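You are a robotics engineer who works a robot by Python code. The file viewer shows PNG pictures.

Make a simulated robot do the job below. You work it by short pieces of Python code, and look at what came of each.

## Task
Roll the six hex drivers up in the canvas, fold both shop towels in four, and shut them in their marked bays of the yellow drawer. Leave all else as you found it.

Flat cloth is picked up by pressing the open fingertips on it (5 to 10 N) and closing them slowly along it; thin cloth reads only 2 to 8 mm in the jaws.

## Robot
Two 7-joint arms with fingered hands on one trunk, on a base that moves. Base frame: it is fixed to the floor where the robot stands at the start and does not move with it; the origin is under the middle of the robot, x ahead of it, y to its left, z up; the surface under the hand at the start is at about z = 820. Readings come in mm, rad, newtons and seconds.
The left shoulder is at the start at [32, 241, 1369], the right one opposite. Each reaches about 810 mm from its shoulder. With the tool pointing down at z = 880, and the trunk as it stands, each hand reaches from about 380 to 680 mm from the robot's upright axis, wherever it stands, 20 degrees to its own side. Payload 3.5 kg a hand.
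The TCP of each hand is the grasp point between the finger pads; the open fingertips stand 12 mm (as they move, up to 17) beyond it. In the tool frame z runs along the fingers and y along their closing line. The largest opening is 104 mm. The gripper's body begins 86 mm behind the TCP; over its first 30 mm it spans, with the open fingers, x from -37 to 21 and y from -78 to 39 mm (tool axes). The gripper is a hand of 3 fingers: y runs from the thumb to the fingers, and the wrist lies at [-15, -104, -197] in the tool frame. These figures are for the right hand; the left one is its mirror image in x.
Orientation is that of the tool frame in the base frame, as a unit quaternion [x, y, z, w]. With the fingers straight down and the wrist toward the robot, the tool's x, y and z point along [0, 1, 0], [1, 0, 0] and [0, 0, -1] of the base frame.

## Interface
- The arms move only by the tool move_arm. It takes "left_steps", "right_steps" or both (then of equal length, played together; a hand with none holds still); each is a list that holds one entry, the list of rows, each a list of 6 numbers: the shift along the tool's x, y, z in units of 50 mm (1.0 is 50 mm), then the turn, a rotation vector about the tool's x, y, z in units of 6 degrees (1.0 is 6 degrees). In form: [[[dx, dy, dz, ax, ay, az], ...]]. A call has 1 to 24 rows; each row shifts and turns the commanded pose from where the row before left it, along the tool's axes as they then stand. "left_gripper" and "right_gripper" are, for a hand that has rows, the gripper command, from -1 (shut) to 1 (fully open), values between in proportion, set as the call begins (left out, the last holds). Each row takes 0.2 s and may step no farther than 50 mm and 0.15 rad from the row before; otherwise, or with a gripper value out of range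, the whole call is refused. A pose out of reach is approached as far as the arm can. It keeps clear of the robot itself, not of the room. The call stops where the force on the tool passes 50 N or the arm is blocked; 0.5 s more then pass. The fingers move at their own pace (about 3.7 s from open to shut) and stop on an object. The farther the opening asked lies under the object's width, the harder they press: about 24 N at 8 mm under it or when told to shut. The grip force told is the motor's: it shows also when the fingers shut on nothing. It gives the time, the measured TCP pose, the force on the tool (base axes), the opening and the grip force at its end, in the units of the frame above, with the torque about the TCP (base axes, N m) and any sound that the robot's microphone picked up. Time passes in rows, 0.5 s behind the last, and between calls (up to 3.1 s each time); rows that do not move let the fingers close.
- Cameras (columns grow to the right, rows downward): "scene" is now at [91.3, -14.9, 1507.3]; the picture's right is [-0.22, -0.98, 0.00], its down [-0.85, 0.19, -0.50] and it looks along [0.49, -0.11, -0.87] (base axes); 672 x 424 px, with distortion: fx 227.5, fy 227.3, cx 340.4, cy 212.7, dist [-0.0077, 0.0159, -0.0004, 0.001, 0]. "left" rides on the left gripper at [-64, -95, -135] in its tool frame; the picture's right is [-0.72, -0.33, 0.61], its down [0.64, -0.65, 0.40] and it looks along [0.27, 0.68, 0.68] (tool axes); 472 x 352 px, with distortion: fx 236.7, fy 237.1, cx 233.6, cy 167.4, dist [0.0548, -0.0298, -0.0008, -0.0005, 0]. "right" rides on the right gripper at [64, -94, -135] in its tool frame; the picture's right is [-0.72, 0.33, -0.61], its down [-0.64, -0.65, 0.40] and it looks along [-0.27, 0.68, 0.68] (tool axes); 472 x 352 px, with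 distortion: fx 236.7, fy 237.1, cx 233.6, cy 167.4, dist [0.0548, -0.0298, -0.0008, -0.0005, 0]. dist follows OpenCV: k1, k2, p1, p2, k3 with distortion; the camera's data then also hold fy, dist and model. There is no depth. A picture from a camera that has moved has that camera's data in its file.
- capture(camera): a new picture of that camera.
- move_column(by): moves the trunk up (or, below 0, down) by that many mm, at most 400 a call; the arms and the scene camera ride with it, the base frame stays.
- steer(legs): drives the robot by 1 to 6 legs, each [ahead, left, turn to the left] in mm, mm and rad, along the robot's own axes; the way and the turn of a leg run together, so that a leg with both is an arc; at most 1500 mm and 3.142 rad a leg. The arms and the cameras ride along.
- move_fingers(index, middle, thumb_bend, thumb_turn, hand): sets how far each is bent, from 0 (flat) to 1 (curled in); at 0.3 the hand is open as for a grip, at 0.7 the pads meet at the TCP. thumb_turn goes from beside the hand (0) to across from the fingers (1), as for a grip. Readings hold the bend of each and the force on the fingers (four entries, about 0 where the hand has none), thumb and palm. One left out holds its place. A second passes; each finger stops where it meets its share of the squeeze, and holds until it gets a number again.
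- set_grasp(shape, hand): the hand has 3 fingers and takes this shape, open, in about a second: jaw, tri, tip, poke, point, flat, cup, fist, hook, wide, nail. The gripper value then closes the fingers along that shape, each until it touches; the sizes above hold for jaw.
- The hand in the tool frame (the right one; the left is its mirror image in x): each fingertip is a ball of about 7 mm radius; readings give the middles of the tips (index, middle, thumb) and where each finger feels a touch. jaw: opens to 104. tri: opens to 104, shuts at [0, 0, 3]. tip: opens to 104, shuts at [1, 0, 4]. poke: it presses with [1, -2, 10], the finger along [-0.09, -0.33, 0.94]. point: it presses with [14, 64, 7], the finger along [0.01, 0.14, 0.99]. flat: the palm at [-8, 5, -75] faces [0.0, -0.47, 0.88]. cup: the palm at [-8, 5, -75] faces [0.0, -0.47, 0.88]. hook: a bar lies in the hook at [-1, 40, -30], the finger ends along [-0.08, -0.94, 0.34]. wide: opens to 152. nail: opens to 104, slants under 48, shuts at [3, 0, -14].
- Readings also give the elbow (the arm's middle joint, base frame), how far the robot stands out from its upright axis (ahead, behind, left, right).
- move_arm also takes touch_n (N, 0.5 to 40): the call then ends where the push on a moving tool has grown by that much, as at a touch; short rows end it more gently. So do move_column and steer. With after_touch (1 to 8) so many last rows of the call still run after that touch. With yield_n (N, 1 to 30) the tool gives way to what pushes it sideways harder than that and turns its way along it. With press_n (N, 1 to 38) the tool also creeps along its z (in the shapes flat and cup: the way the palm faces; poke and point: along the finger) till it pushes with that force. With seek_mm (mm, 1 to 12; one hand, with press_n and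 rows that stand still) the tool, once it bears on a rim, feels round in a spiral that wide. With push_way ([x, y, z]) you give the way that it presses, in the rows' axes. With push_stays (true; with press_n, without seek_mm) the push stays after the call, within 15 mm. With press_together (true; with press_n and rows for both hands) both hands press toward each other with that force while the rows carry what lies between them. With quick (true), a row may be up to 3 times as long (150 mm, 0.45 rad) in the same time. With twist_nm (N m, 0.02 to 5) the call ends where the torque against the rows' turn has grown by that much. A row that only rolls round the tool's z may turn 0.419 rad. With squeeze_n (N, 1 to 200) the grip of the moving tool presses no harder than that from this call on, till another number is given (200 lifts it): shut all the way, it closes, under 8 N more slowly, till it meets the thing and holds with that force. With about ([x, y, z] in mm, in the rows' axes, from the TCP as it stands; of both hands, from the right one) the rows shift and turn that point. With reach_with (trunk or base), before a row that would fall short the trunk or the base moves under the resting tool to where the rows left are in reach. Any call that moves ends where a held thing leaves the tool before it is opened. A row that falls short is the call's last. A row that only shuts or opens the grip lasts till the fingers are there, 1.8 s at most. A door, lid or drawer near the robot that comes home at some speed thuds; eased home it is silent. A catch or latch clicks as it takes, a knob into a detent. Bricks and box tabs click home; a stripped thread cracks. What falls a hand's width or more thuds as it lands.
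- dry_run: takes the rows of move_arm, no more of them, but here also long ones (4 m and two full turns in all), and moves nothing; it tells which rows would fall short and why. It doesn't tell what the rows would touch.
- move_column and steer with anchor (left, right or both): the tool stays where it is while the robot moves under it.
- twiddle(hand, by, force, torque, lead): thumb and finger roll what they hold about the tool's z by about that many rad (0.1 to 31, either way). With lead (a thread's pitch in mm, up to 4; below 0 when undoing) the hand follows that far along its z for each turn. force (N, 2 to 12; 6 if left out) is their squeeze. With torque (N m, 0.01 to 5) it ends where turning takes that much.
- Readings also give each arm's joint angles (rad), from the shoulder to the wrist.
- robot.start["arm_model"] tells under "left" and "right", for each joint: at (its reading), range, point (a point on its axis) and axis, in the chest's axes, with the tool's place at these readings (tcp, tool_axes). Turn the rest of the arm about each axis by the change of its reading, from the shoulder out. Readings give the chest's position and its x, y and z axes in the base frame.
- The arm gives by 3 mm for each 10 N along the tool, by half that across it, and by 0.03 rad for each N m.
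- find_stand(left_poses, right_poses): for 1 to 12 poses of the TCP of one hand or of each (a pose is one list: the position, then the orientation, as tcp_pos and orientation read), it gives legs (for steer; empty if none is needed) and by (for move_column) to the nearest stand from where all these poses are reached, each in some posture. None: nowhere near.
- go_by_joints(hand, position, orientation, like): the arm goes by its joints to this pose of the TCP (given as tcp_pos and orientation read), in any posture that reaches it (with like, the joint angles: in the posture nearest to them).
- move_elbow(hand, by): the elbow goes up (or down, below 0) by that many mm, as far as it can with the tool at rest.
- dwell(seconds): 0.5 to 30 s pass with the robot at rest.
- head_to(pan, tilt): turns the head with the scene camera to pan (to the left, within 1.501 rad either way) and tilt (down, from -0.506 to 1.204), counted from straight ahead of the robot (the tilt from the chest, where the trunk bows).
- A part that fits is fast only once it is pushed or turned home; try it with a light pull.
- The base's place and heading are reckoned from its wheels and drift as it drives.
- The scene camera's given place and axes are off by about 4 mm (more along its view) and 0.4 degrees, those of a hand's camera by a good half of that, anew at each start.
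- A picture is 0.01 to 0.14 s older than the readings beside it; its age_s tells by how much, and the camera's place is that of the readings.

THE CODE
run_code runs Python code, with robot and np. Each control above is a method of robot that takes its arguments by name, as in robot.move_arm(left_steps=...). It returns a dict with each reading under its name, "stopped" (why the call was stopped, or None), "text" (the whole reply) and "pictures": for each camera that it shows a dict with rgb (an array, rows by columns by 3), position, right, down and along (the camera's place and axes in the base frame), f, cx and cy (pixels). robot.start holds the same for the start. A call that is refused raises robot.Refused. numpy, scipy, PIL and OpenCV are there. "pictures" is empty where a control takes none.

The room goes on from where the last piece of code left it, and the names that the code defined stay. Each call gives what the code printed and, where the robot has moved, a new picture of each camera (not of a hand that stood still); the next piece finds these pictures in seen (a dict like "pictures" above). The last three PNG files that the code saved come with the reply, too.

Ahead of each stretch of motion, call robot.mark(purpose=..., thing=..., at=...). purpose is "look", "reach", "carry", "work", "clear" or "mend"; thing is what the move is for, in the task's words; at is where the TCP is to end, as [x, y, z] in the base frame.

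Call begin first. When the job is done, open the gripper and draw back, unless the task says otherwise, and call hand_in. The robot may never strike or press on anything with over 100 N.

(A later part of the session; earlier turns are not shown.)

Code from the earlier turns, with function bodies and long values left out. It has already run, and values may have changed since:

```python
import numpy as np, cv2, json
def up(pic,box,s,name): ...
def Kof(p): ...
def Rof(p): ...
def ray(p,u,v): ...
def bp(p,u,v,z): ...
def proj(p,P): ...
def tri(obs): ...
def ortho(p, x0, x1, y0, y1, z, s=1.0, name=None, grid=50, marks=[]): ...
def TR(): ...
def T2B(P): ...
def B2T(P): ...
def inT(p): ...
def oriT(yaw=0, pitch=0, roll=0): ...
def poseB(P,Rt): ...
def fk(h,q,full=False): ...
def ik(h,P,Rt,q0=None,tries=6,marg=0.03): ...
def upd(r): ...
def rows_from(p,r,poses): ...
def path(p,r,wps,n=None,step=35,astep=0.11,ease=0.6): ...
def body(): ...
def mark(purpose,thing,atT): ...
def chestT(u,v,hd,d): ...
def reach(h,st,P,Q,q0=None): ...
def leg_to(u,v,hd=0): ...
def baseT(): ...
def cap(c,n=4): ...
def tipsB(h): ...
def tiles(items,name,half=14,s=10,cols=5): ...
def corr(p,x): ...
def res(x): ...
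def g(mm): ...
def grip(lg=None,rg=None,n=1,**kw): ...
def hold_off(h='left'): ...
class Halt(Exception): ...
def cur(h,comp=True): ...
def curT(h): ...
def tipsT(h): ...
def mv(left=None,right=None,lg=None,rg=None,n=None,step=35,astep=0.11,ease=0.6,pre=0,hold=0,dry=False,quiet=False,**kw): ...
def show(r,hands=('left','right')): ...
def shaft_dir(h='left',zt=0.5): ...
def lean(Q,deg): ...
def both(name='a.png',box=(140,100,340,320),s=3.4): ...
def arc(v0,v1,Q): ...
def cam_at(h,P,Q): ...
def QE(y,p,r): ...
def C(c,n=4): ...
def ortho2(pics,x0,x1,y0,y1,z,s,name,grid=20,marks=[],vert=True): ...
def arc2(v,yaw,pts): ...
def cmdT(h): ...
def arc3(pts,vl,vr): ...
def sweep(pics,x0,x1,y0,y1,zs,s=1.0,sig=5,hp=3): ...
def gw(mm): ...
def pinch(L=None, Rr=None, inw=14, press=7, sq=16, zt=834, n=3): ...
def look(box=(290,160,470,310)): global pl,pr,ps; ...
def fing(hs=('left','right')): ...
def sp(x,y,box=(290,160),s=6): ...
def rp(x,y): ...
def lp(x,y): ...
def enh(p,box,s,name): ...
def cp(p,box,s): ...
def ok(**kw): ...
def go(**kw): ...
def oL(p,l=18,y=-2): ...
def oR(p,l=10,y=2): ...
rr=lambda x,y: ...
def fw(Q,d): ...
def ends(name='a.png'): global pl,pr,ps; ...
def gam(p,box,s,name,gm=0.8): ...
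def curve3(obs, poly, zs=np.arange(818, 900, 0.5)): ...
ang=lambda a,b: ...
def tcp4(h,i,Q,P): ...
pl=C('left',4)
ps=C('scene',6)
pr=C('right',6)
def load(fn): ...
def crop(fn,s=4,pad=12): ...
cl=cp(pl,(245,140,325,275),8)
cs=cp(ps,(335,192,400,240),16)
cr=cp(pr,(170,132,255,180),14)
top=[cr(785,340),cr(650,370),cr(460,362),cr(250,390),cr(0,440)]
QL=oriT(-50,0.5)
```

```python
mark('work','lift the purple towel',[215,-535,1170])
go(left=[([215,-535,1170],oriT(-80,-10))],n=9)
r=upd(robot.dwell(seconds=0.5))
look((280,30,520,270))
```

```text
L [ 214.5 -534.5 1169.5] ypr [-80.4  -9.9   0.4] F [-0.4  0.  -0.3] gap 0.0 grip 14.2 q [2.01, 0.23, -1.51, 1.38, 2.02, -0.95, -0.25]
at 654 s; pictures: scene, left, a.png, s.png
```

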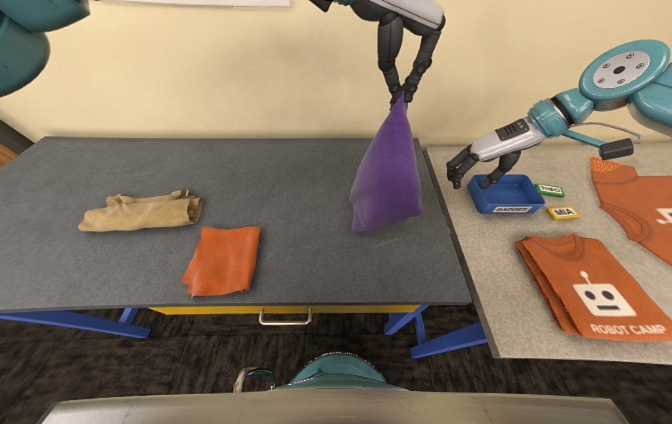

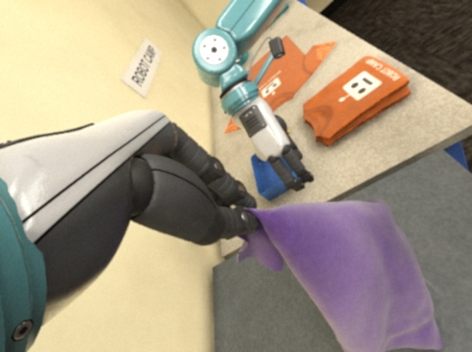

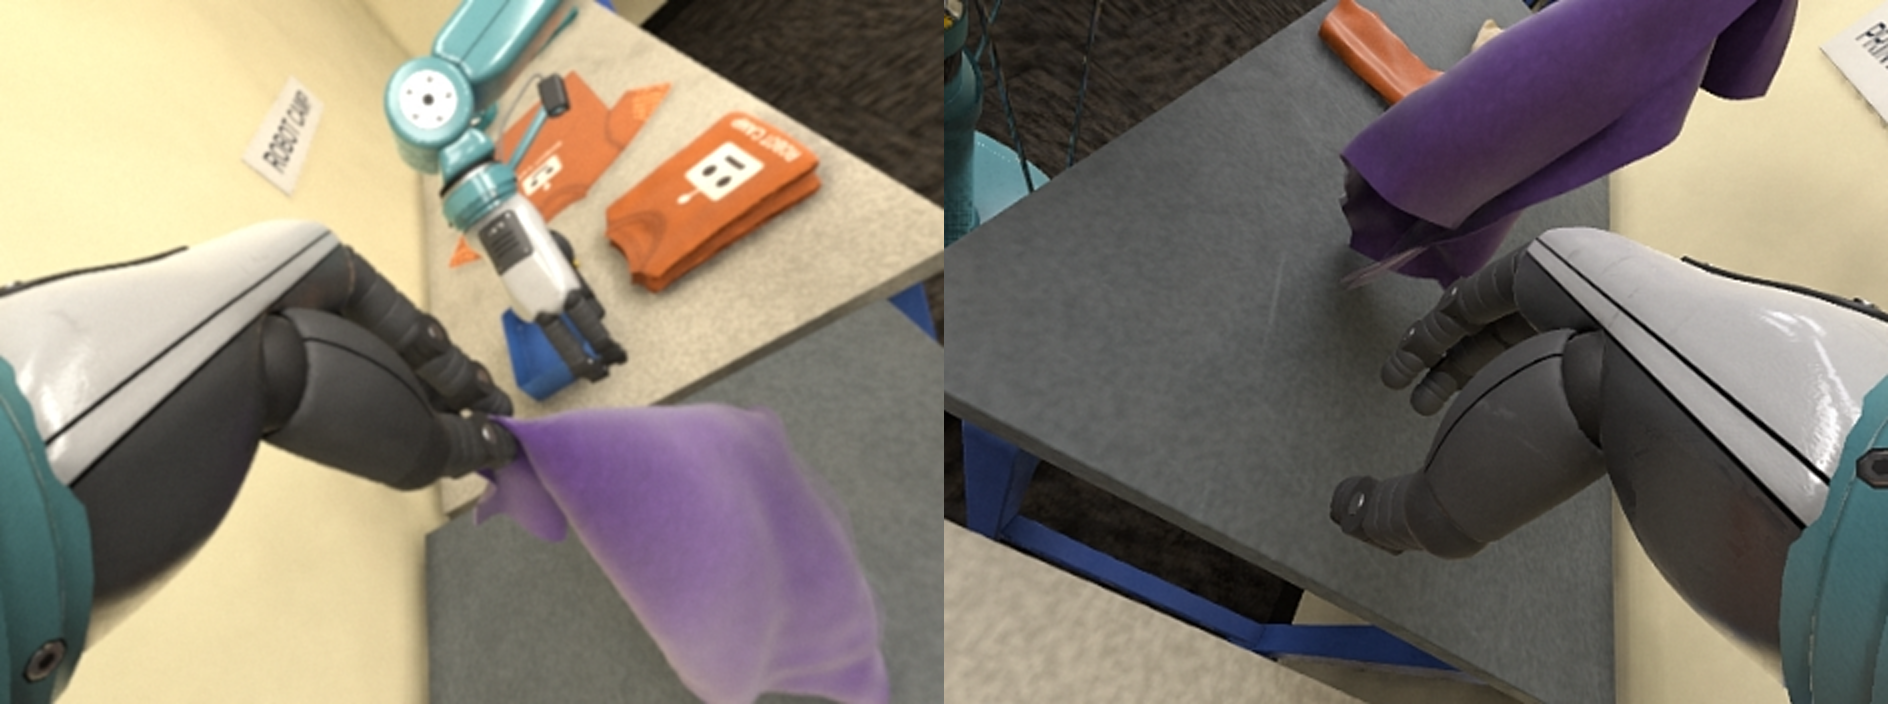

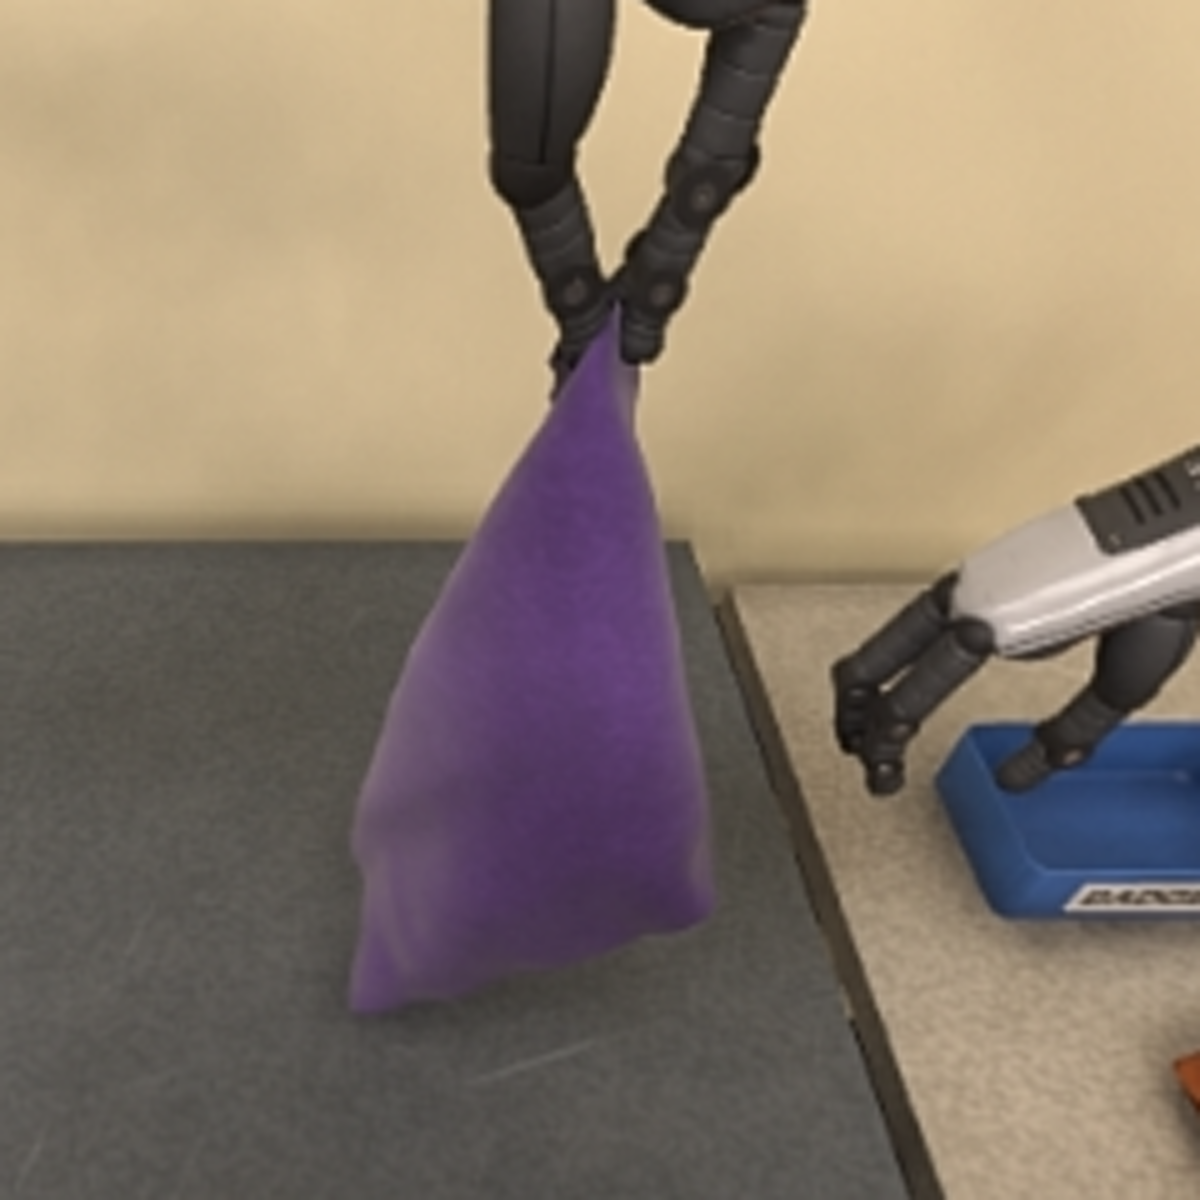

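```python
pr=C('right',5); pl=C('left',2); ps=C('scene',2)
gam(pr,(180,0,440,160),6,'r.png',0.6); gam(pl,(220,190,472,352),5,'l.png',0.9);
```

```text
at 656 s; pictures: r.png, l.png
```

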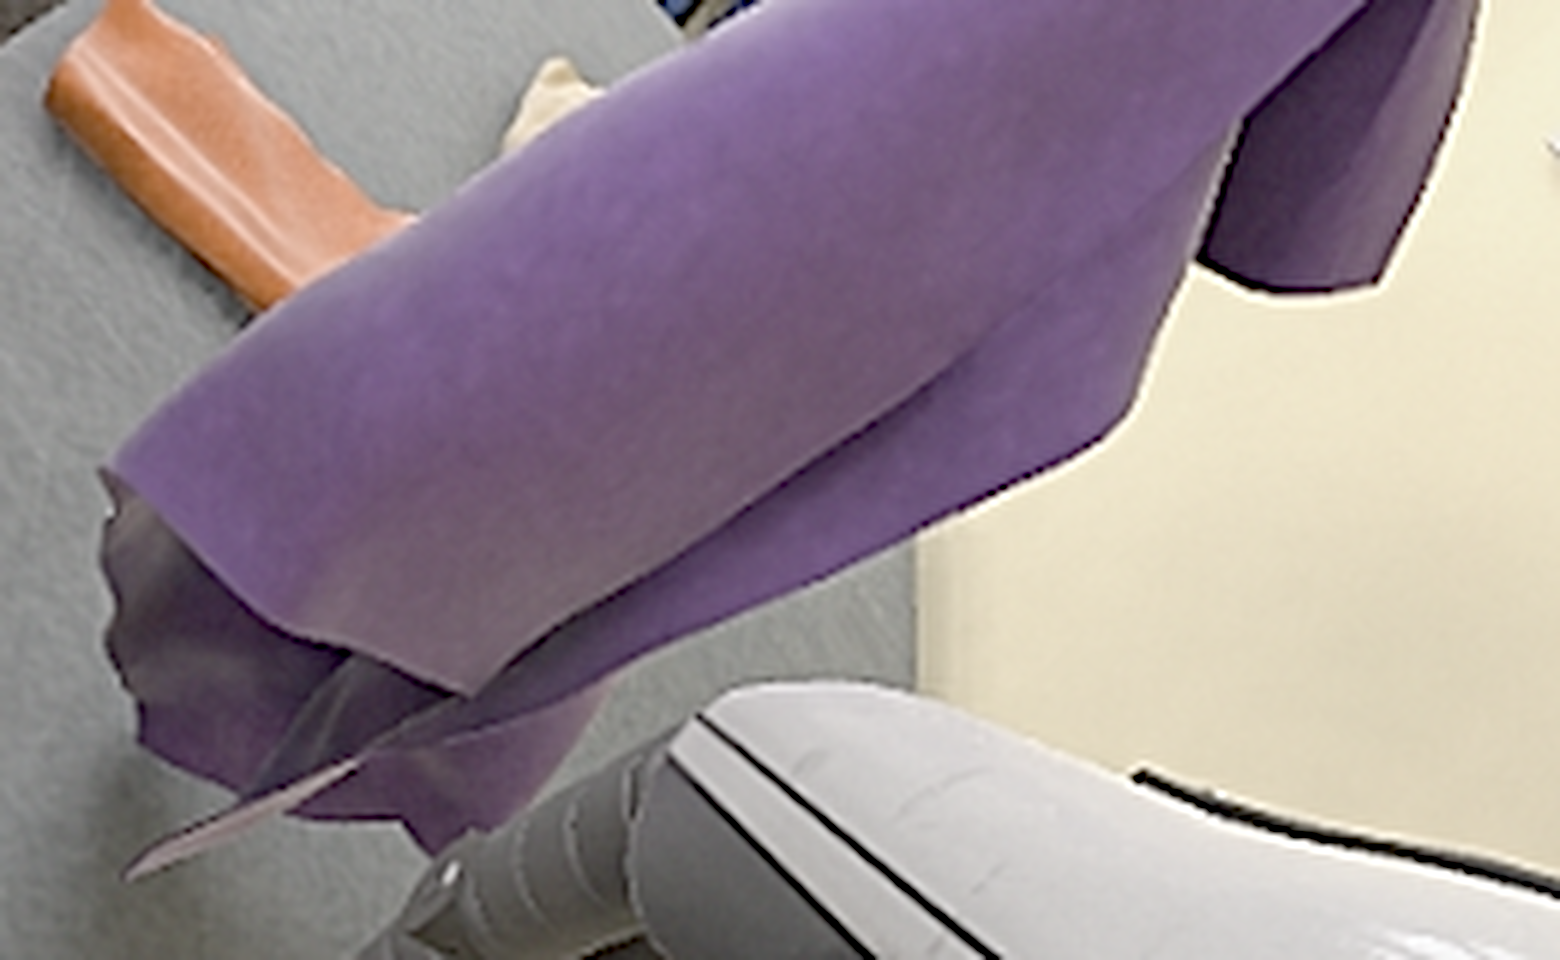

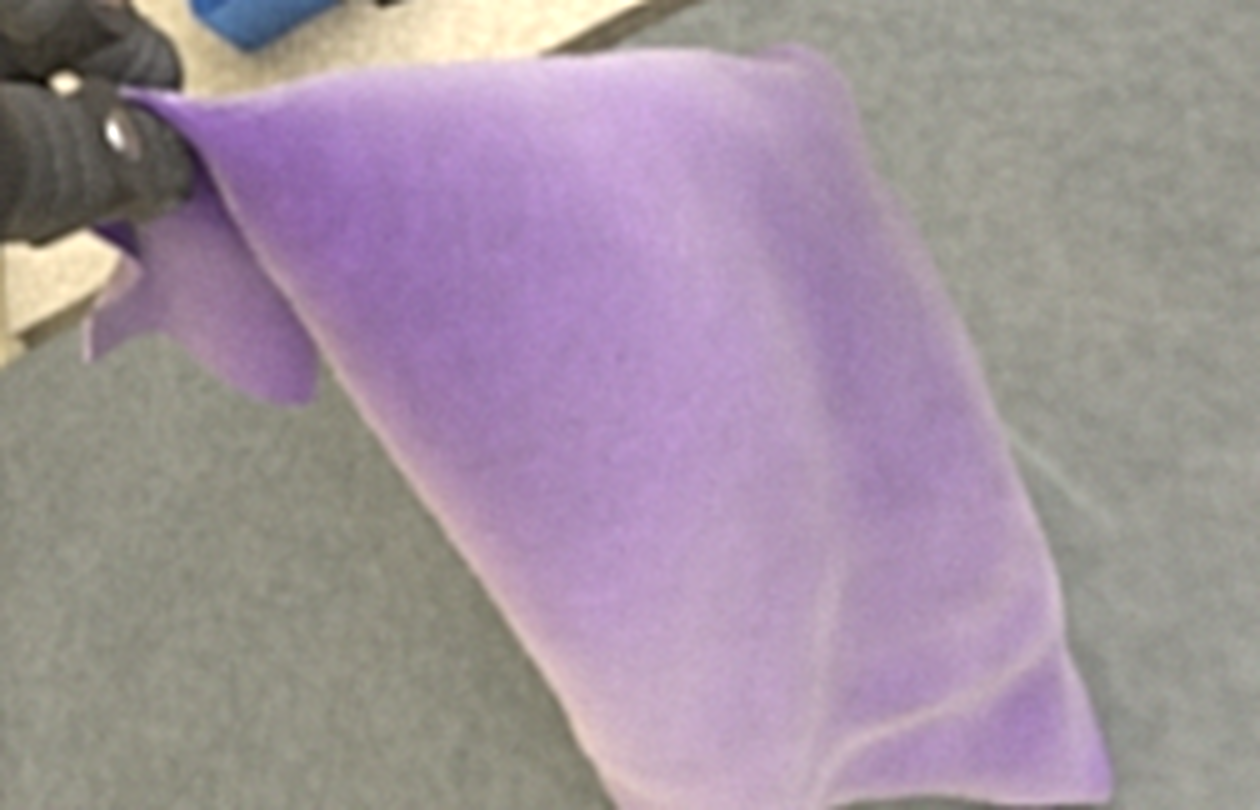

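```python
mark('look','purple towel',[170,-520,1180])
go(left=[([170,-520,1180],oriT(-135,-10))],right=[([215,-745,1040],oriT(80,-15))])
r=upd(robot.dwell(seconds=1.0))
look((280,30,520,270))
gam(pr,(140,0,440,220),5,'r.png',0.6);
```

```text
L [ 170.4 -520.2 1180.5] ypr [-135.1  -10.2    0.1] F [-1.6 -0.3 -0.5] gap 0.0 grip 14.1 q [1.96, -0.1, -1.4, 0.7, 2.46, -1.72, -1.32]
R [ 215.1 -744.7 1040. ] ypr [ 80.2 -14.9   0.1] F [ 0.3  1.5 -0.2] gap 40.3 grip 0.0 q [1.56, 1.18, -1.35, 1.46, 2.35, -1.29, -1.22]
at 660 s; pictures: scene, right, left, a.png, s.png, r.png
```

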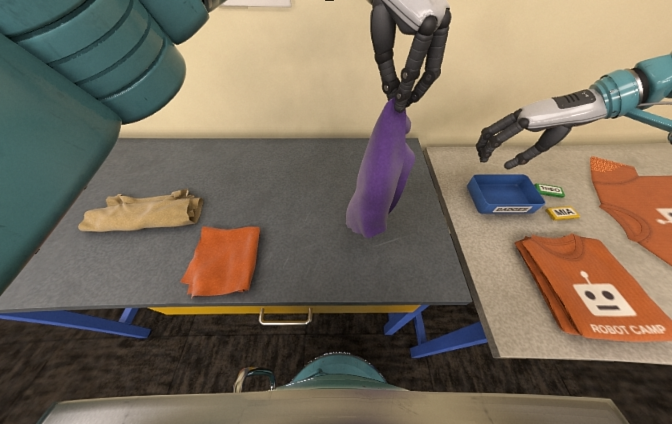

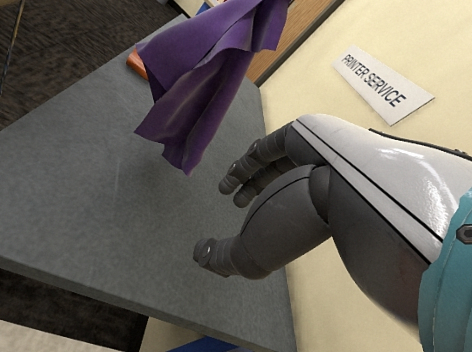

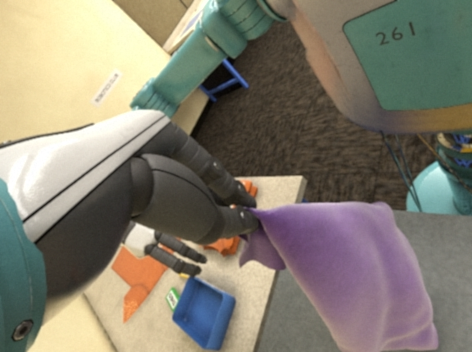

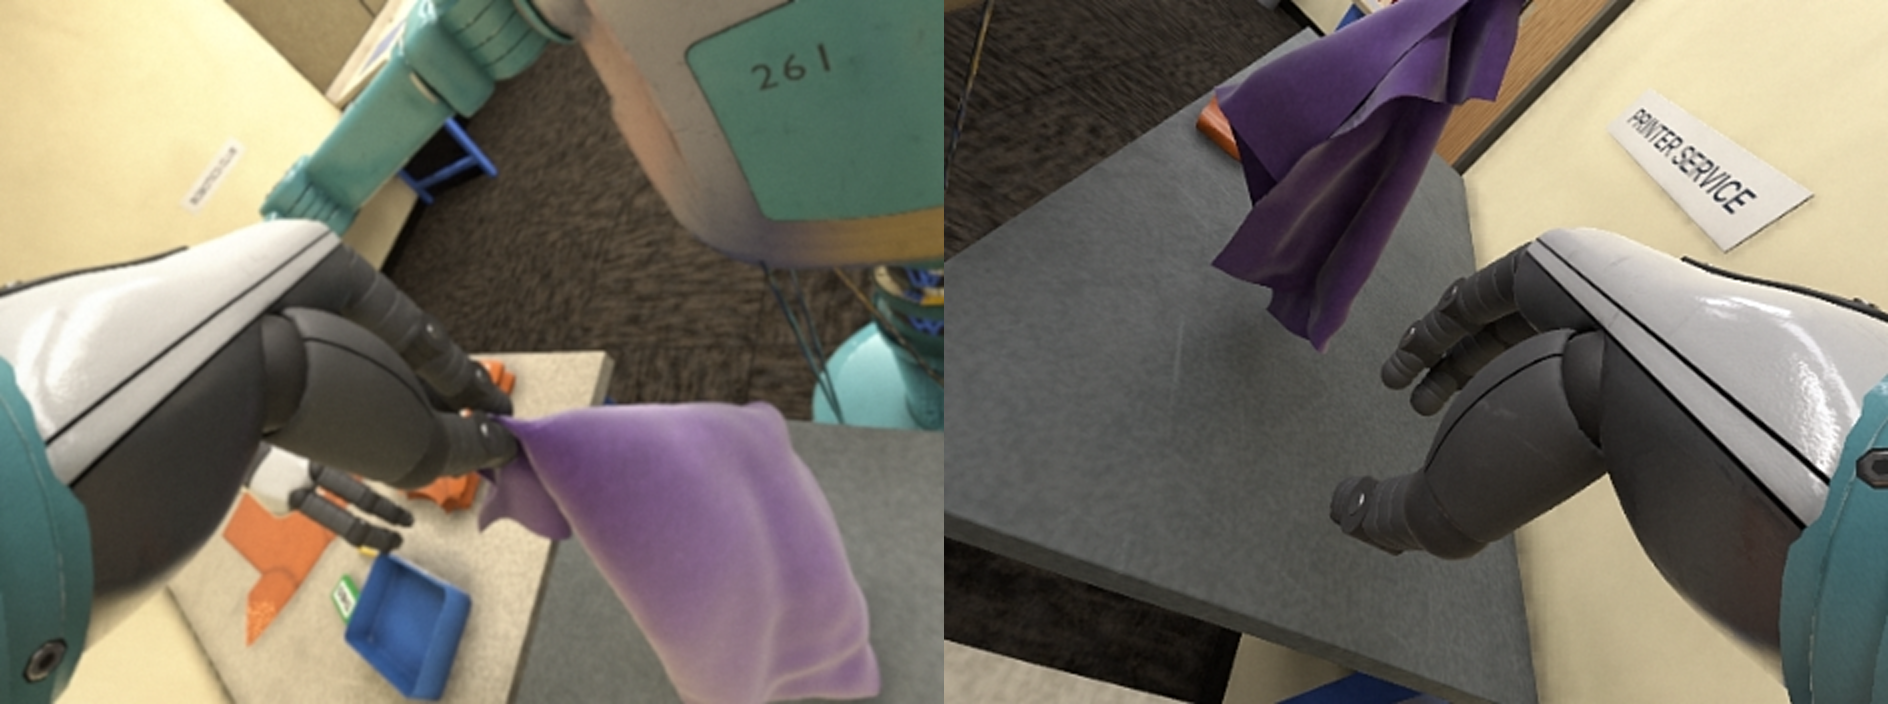

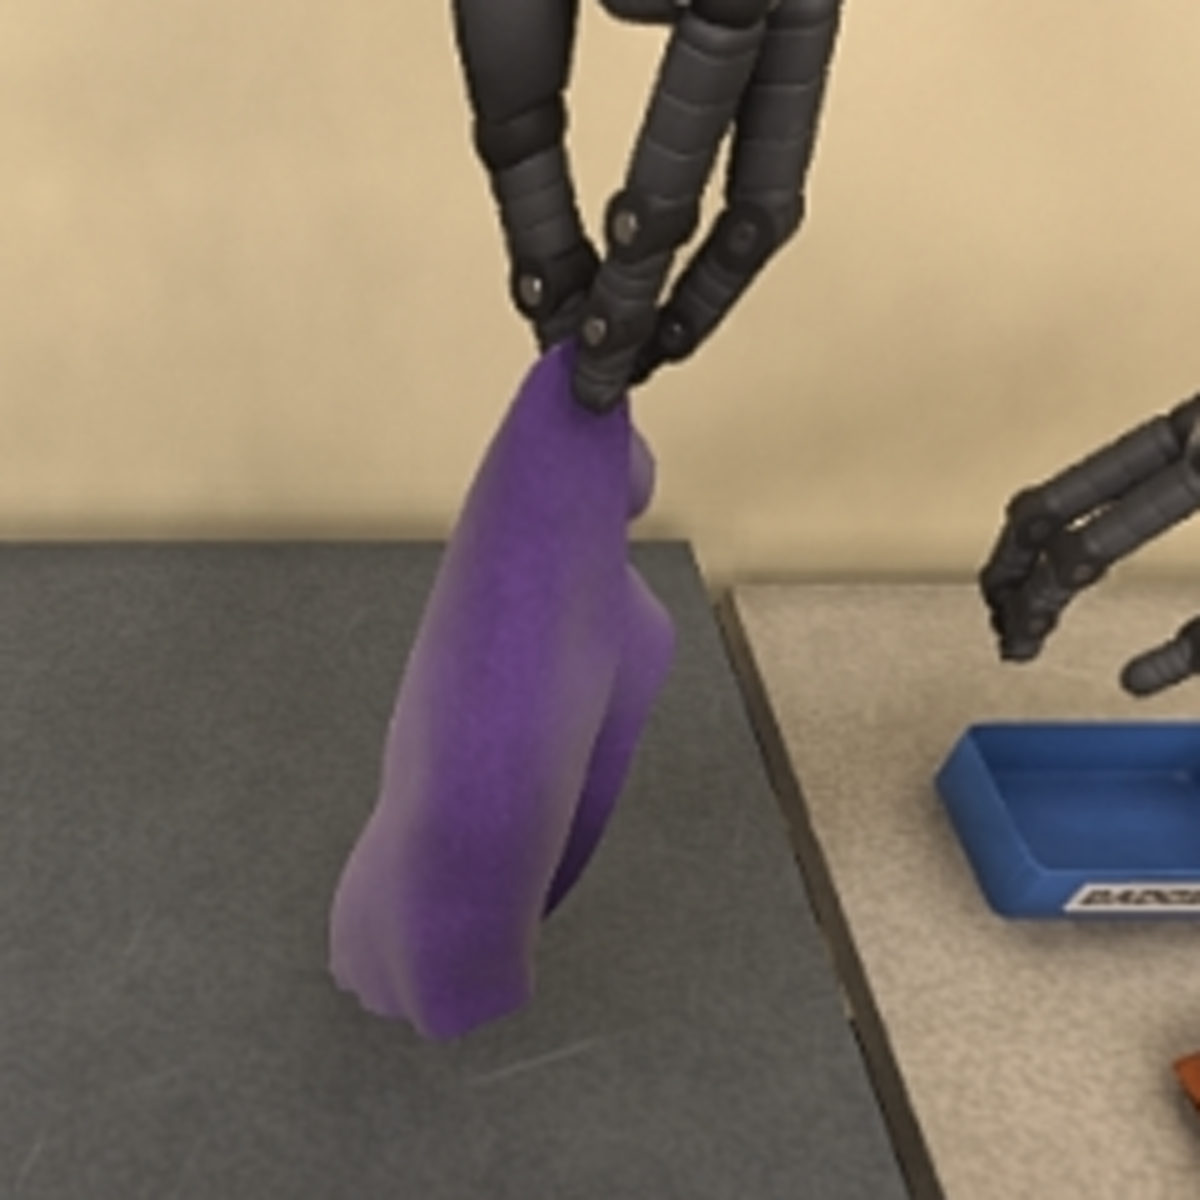

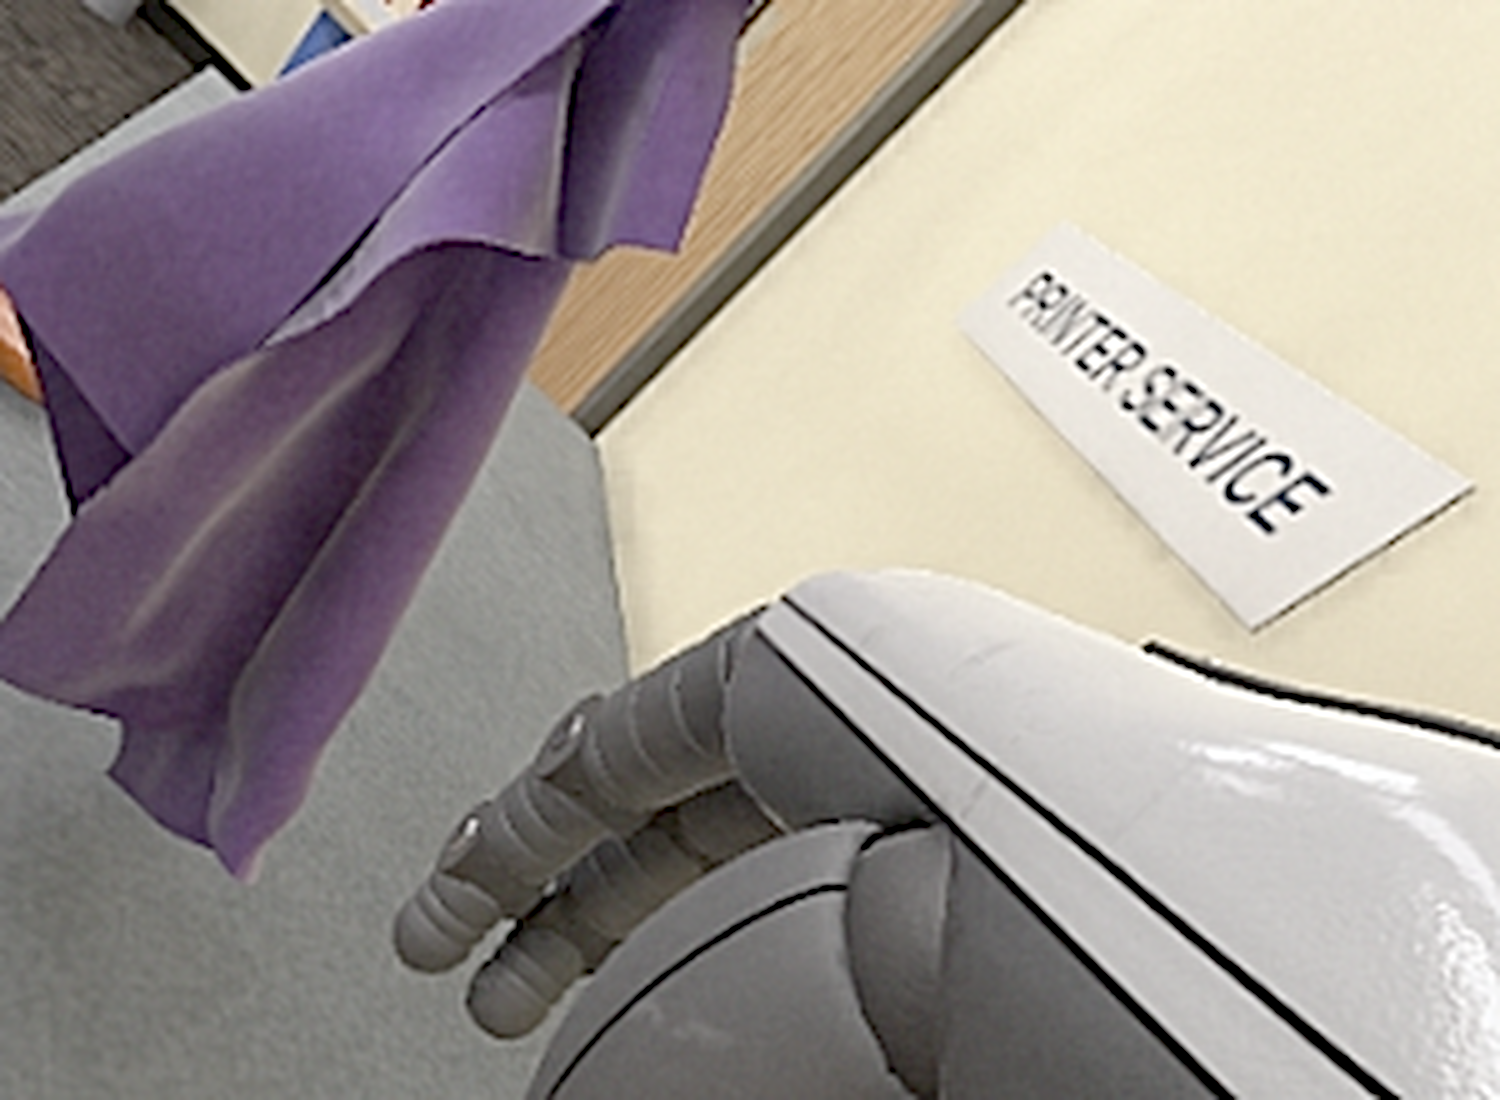

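```python
pr=C('right',4); ps=C('scene',4); pl=C('left',2)
br=(120,0,310,190); bs=(335,85,430,250)
gam(pr,br,6,'r.png',0.6); gam(ps,bs,7,'s.png',0.7)
cr=cp(pr,br,6); cs=cp(ps,bs,7)
def epi(obs,p2,box,s,zs):
    return [(z,(proj(p2,bp(*obs,z))[0]-box[:2])*s) for z in zs]
print(pr['position'],ps['position'])
for nm,q in dict(Ca=rp(1213,264),Cd=rp(1321,350),Ctop=rp(1495,100),Cb=rp(1279,181),bul=rp(1216,94)).items():
    d=ray(*q); o=np.array(pr['position'])
    print(nm,[(np.round(o+d*t).tolist(),np.round((proj(ps,o+d*t)[0]-bs[:2])*7).tolist()) for t in (300,340,380,420,460)])
```

```text
[ 129.8 -859.5 1150. ] [-126.2 -437.9 1337.8]
Ca [([136.0, -624.0, 964.0], [674.0, 912.0]), ([136.0, -593.0, 939.0], [542.0, 958.0]), ([137.0, -562.0, 914.0], [421.0, 1000.0]), ([138.0, -530.0, 889.0], [309.0, 1039.0]), ([139.0, -499.0, 864.0], [206.0, 1075.0])]
Cd [([213.0, -638.0, 965.0], [659.0, 708.0]), ([224.0, -609.0, 941.0], [539.0, 734.0]), ([236.0, -579.0, 916.0], [430.0, 757.0]), ([247.0, -550.0, 891.0], [331.0, 778.0]), ([258.0, -520.0, 867.0], [241.0, 798.0])]
Ctop [([202.0, -569.0, 1126.0], [595.0, 270.0]), ([211.0, -530.0, 1123.0], [418.0, 259.0]), ([221.0, -492.0, 1120.0], [247.0, 248.0]), ([230.0, -453.0, 1117.0], [84.0, 238.0]), ([240.0, -414.0, 1113.0], [-73.0, 229.0])]
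Cb [([138.0, -592.0, 1015.0], [611.0, 794.0]), ([139.0, -556.0, 997.0], [460.0, 833.0]), ([140.0, -520.0, 979.0], [318.0, 870.0]), ([141.0, -485.0, 961.0], [186.0, 905.0]), ([142.0, -449.0, 943.0], [62.0, 938.0])]
bul [([89.0, -588.0, 1030.0], [658.0, 913.0]), ([84.0, -551.0, 1014.0], [493.0, 970.0]), ([78.0, -515.0, 998.0], [336.0, 1025.0]), ([73.0, -479.0, 982.0], [187.0, 1077.0]), ([67.0, -443.0, 966.0], [45.0, 1126.0])]
at 660 s; pictures: r.png, s.png
```

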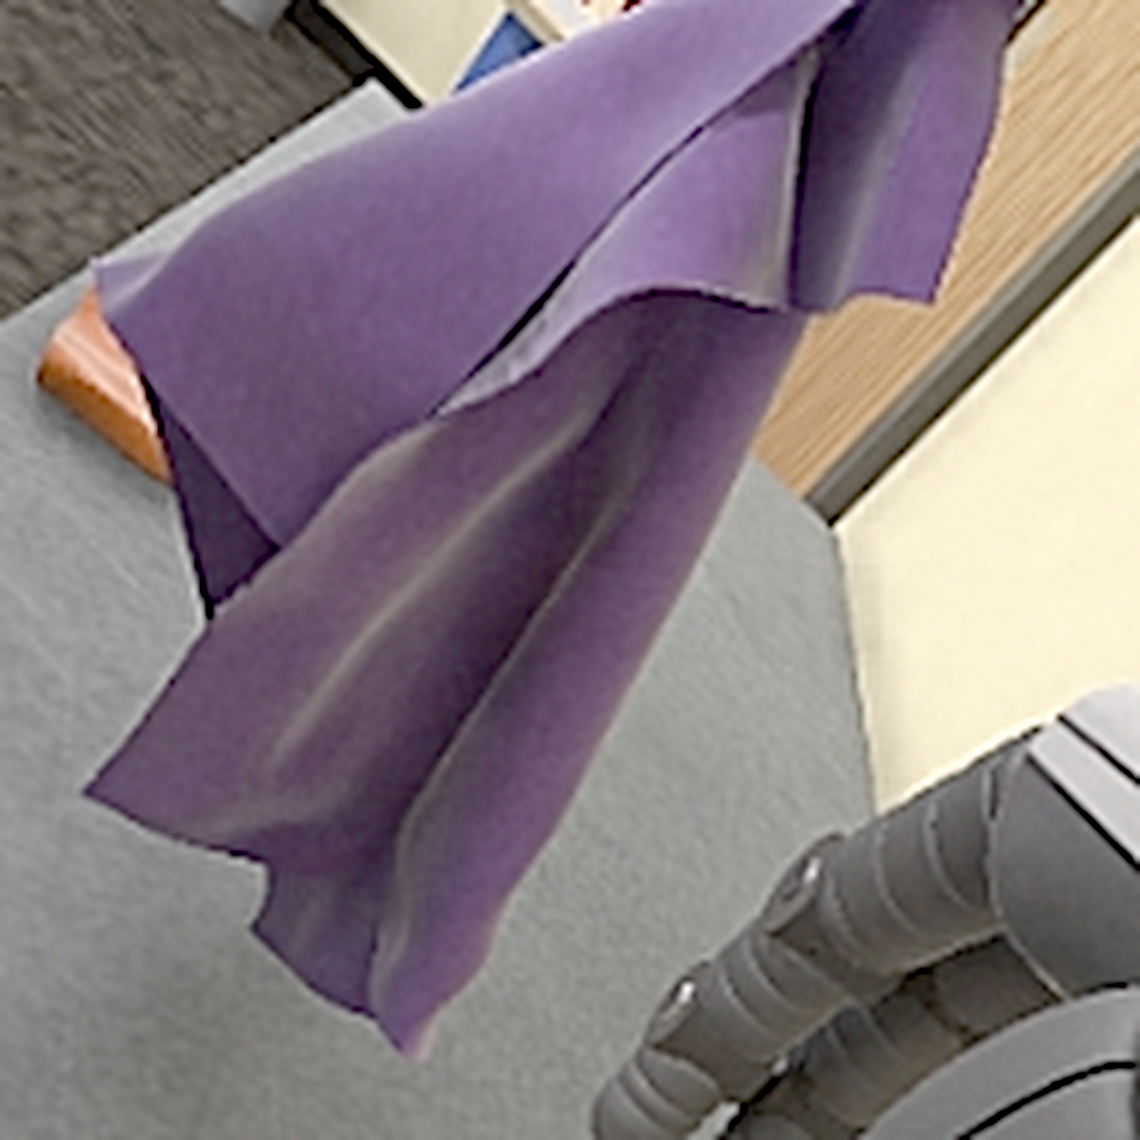

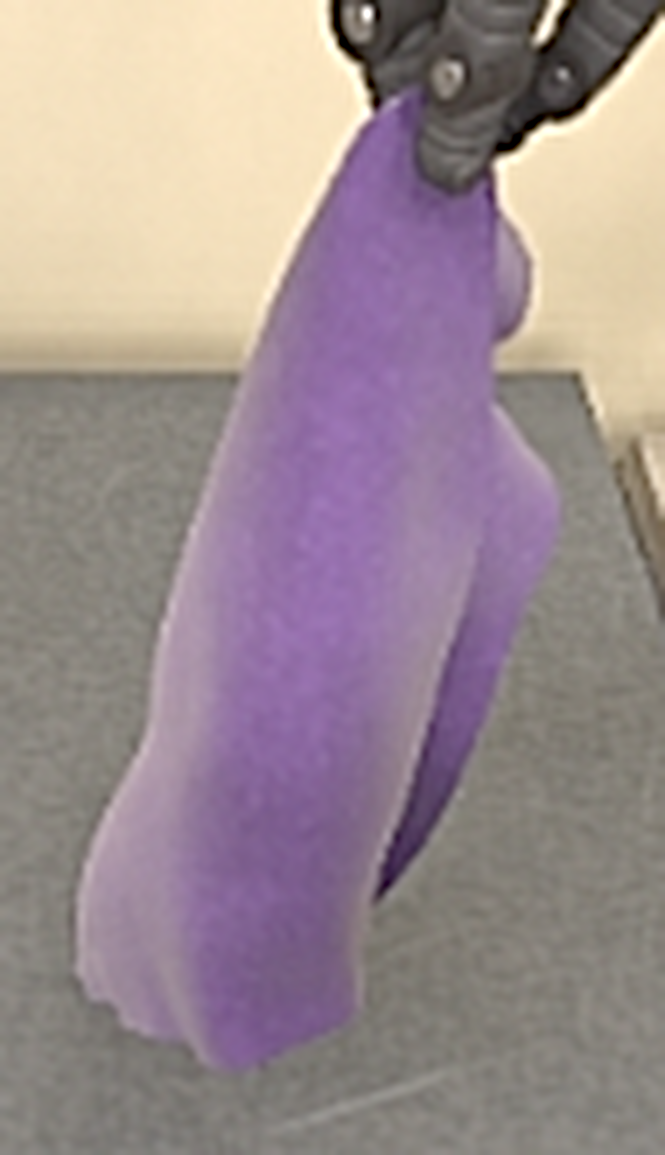

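```python
mark('reach','lowest corner of the purple towel',[190,-570,985])
QR=oR(0,60,0)
go(left=[([200,-440,1232],oriT(-80,-22))],right=[([195,-660,1015],oR(-5,30,40)),([188,-575,985],QR)],rg=gw(50))
r=upd(robot.dwell(seconds=1.0))
look((260,0,460,260))
```

```text
L [ 199.8 -440.3 1232.3] ypr [-80.2 -22.1   0. ] F [-1.1  0.2 -0.4] gap 0.0 grip 13.9 q [2.1, 0.61, -1.52, 1.64, 2.28, -0.84, -0.41]
R [ 188.5 -574.4  984.8] ypr [-0.2 -0.1 59.8] F [2.3 1.  2.8] gap 48.5 grip 0.0 q [1.23, 1.24, -1.49, 2.14, 0.88, -0.2, 1.61]
at 665 s; pictures: scene, right, left, a.png, s.png
```

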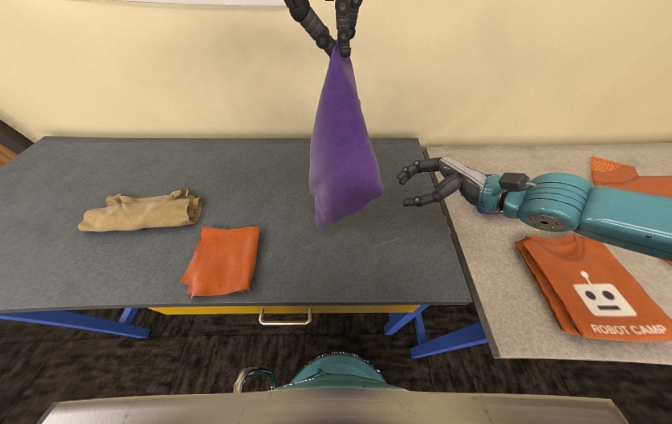

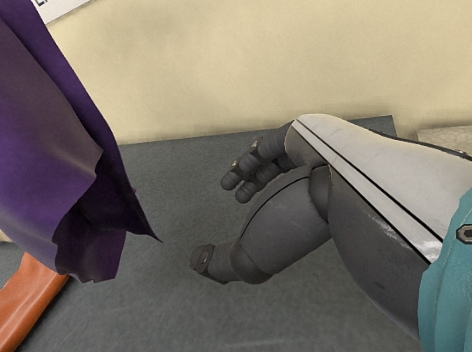

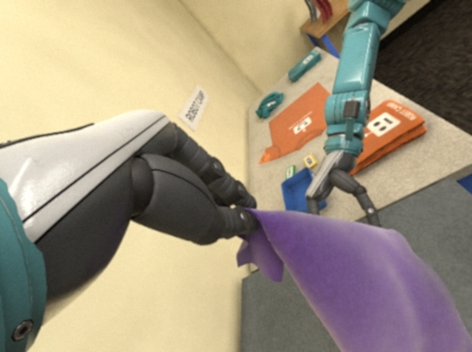

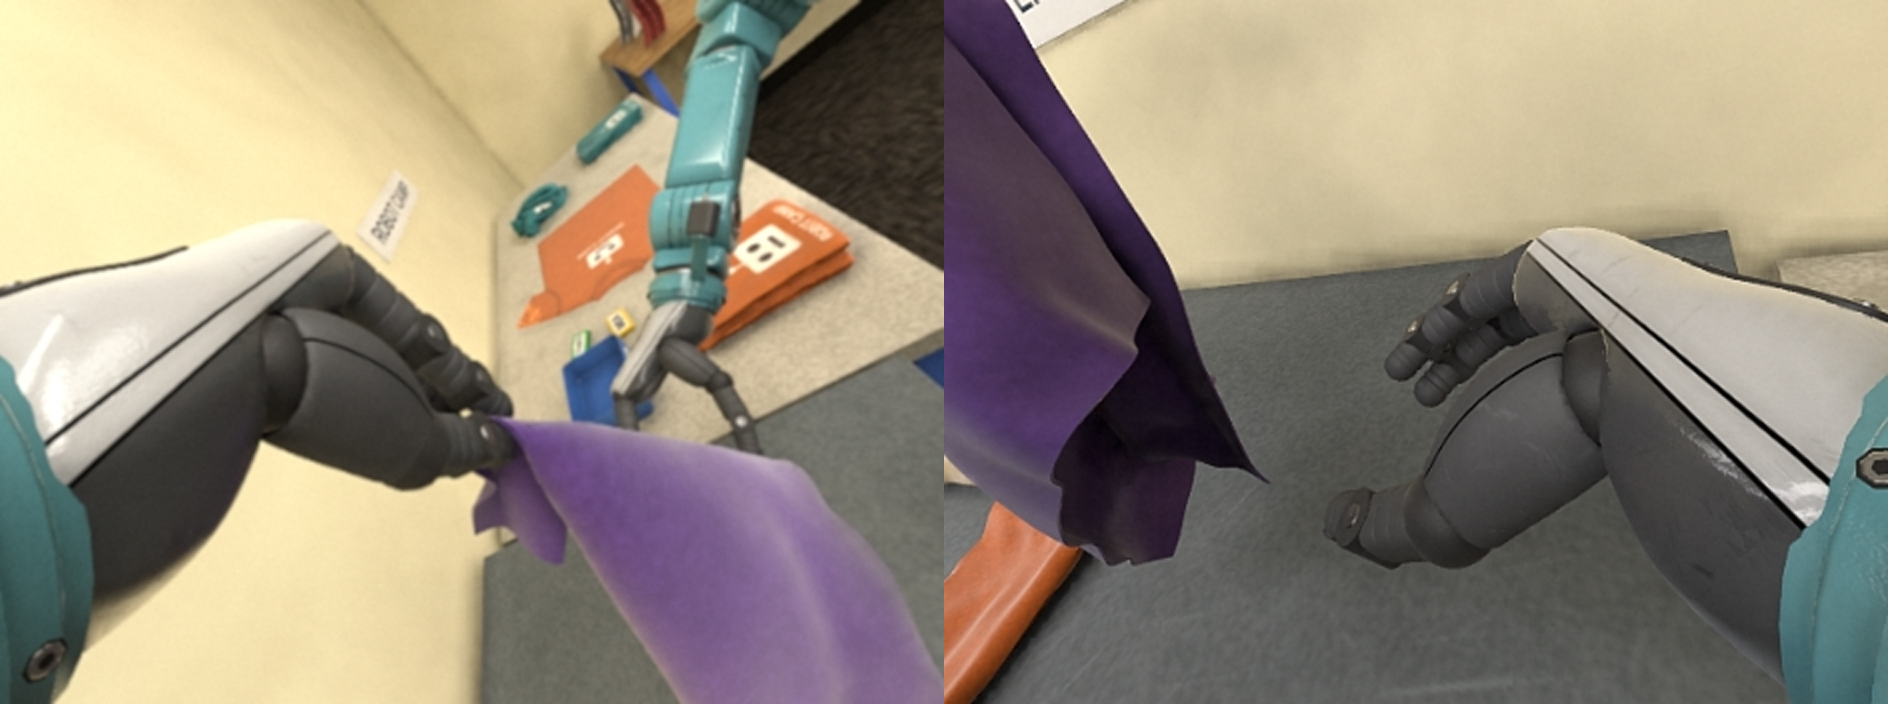

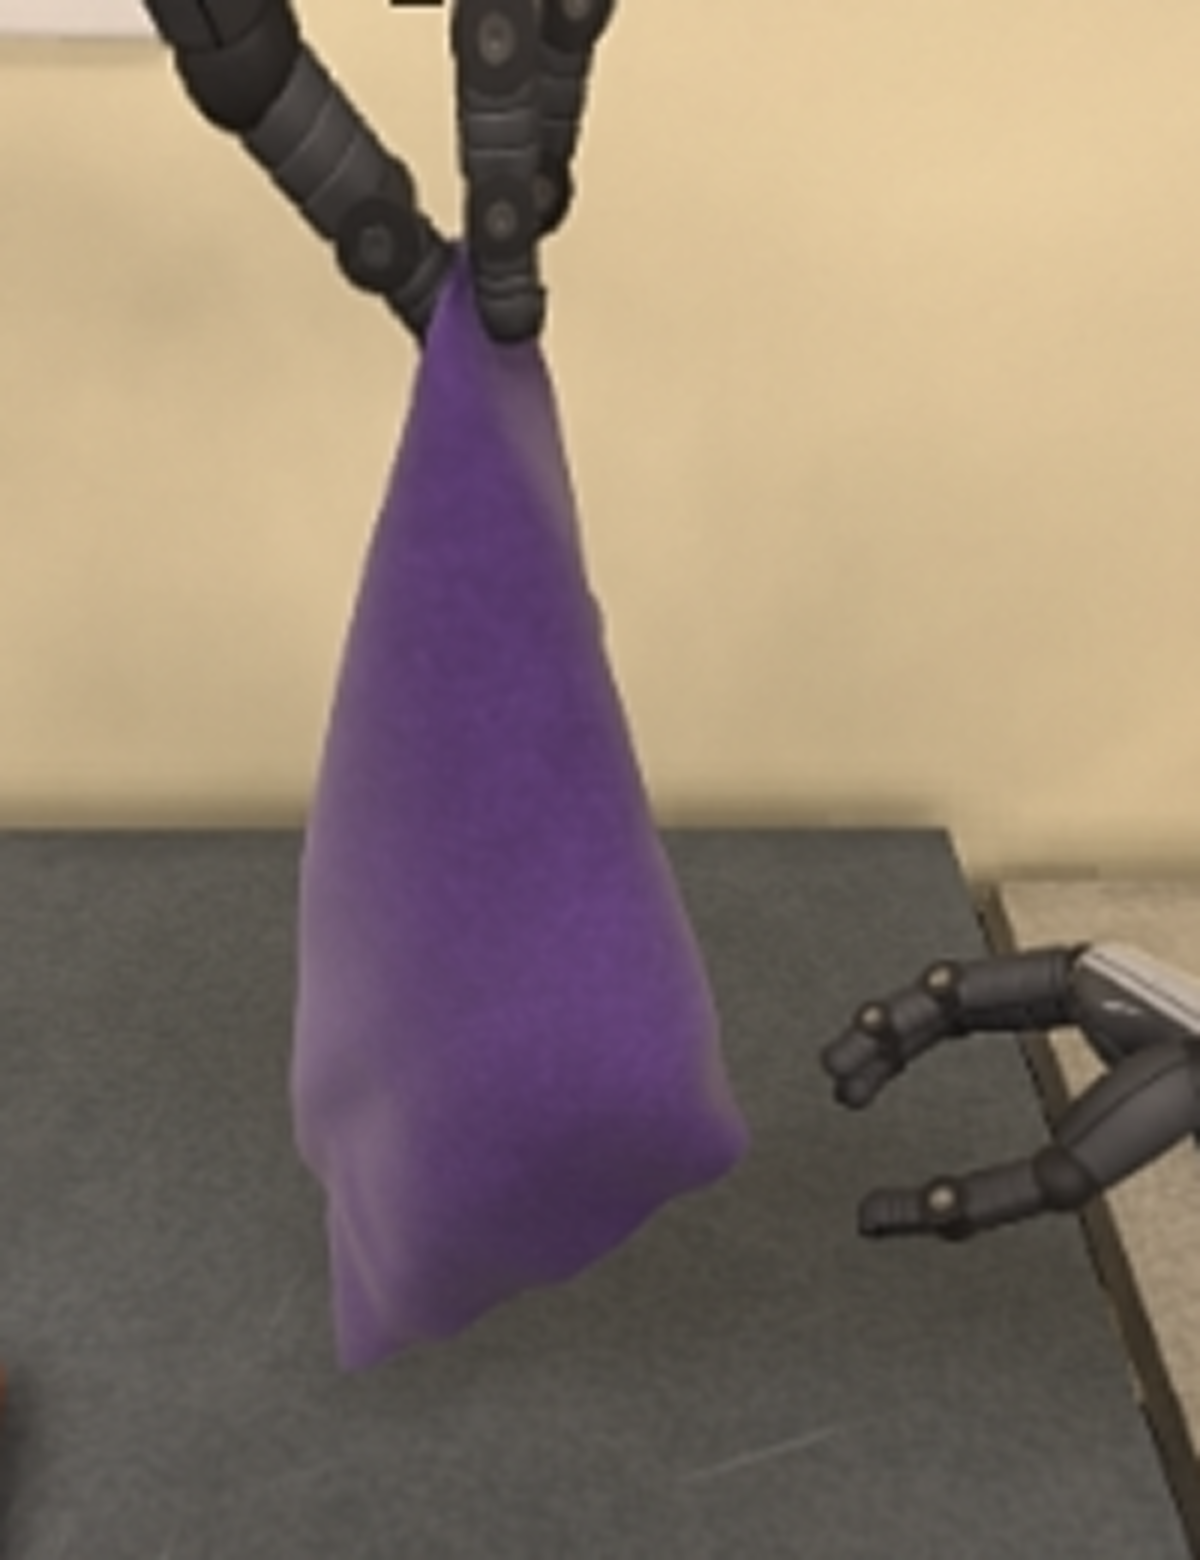

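```python
import inspect
print(curT('left'), curT('right'))
look((100,0,560,424))
```

```text
(array([ 199.8, -440.4, 1232.1]), Rotation.from_matrix(array([[ 1. ,  0.2,  0.1],
                            [ 0.2, -0.9, -0.4],
                            [ 0. ,  0.4, -0.9]]))) (array([ 189. , -574.8,  984.6]), Rotation.from_matrix(array([[ 0. ,  1. ,  0. ],
                            [ 0.5, -0. ,  0.9],
                            [ 0.9,  0. , -0.5]])))
at 667 s; pictures: a.png, s.png
```

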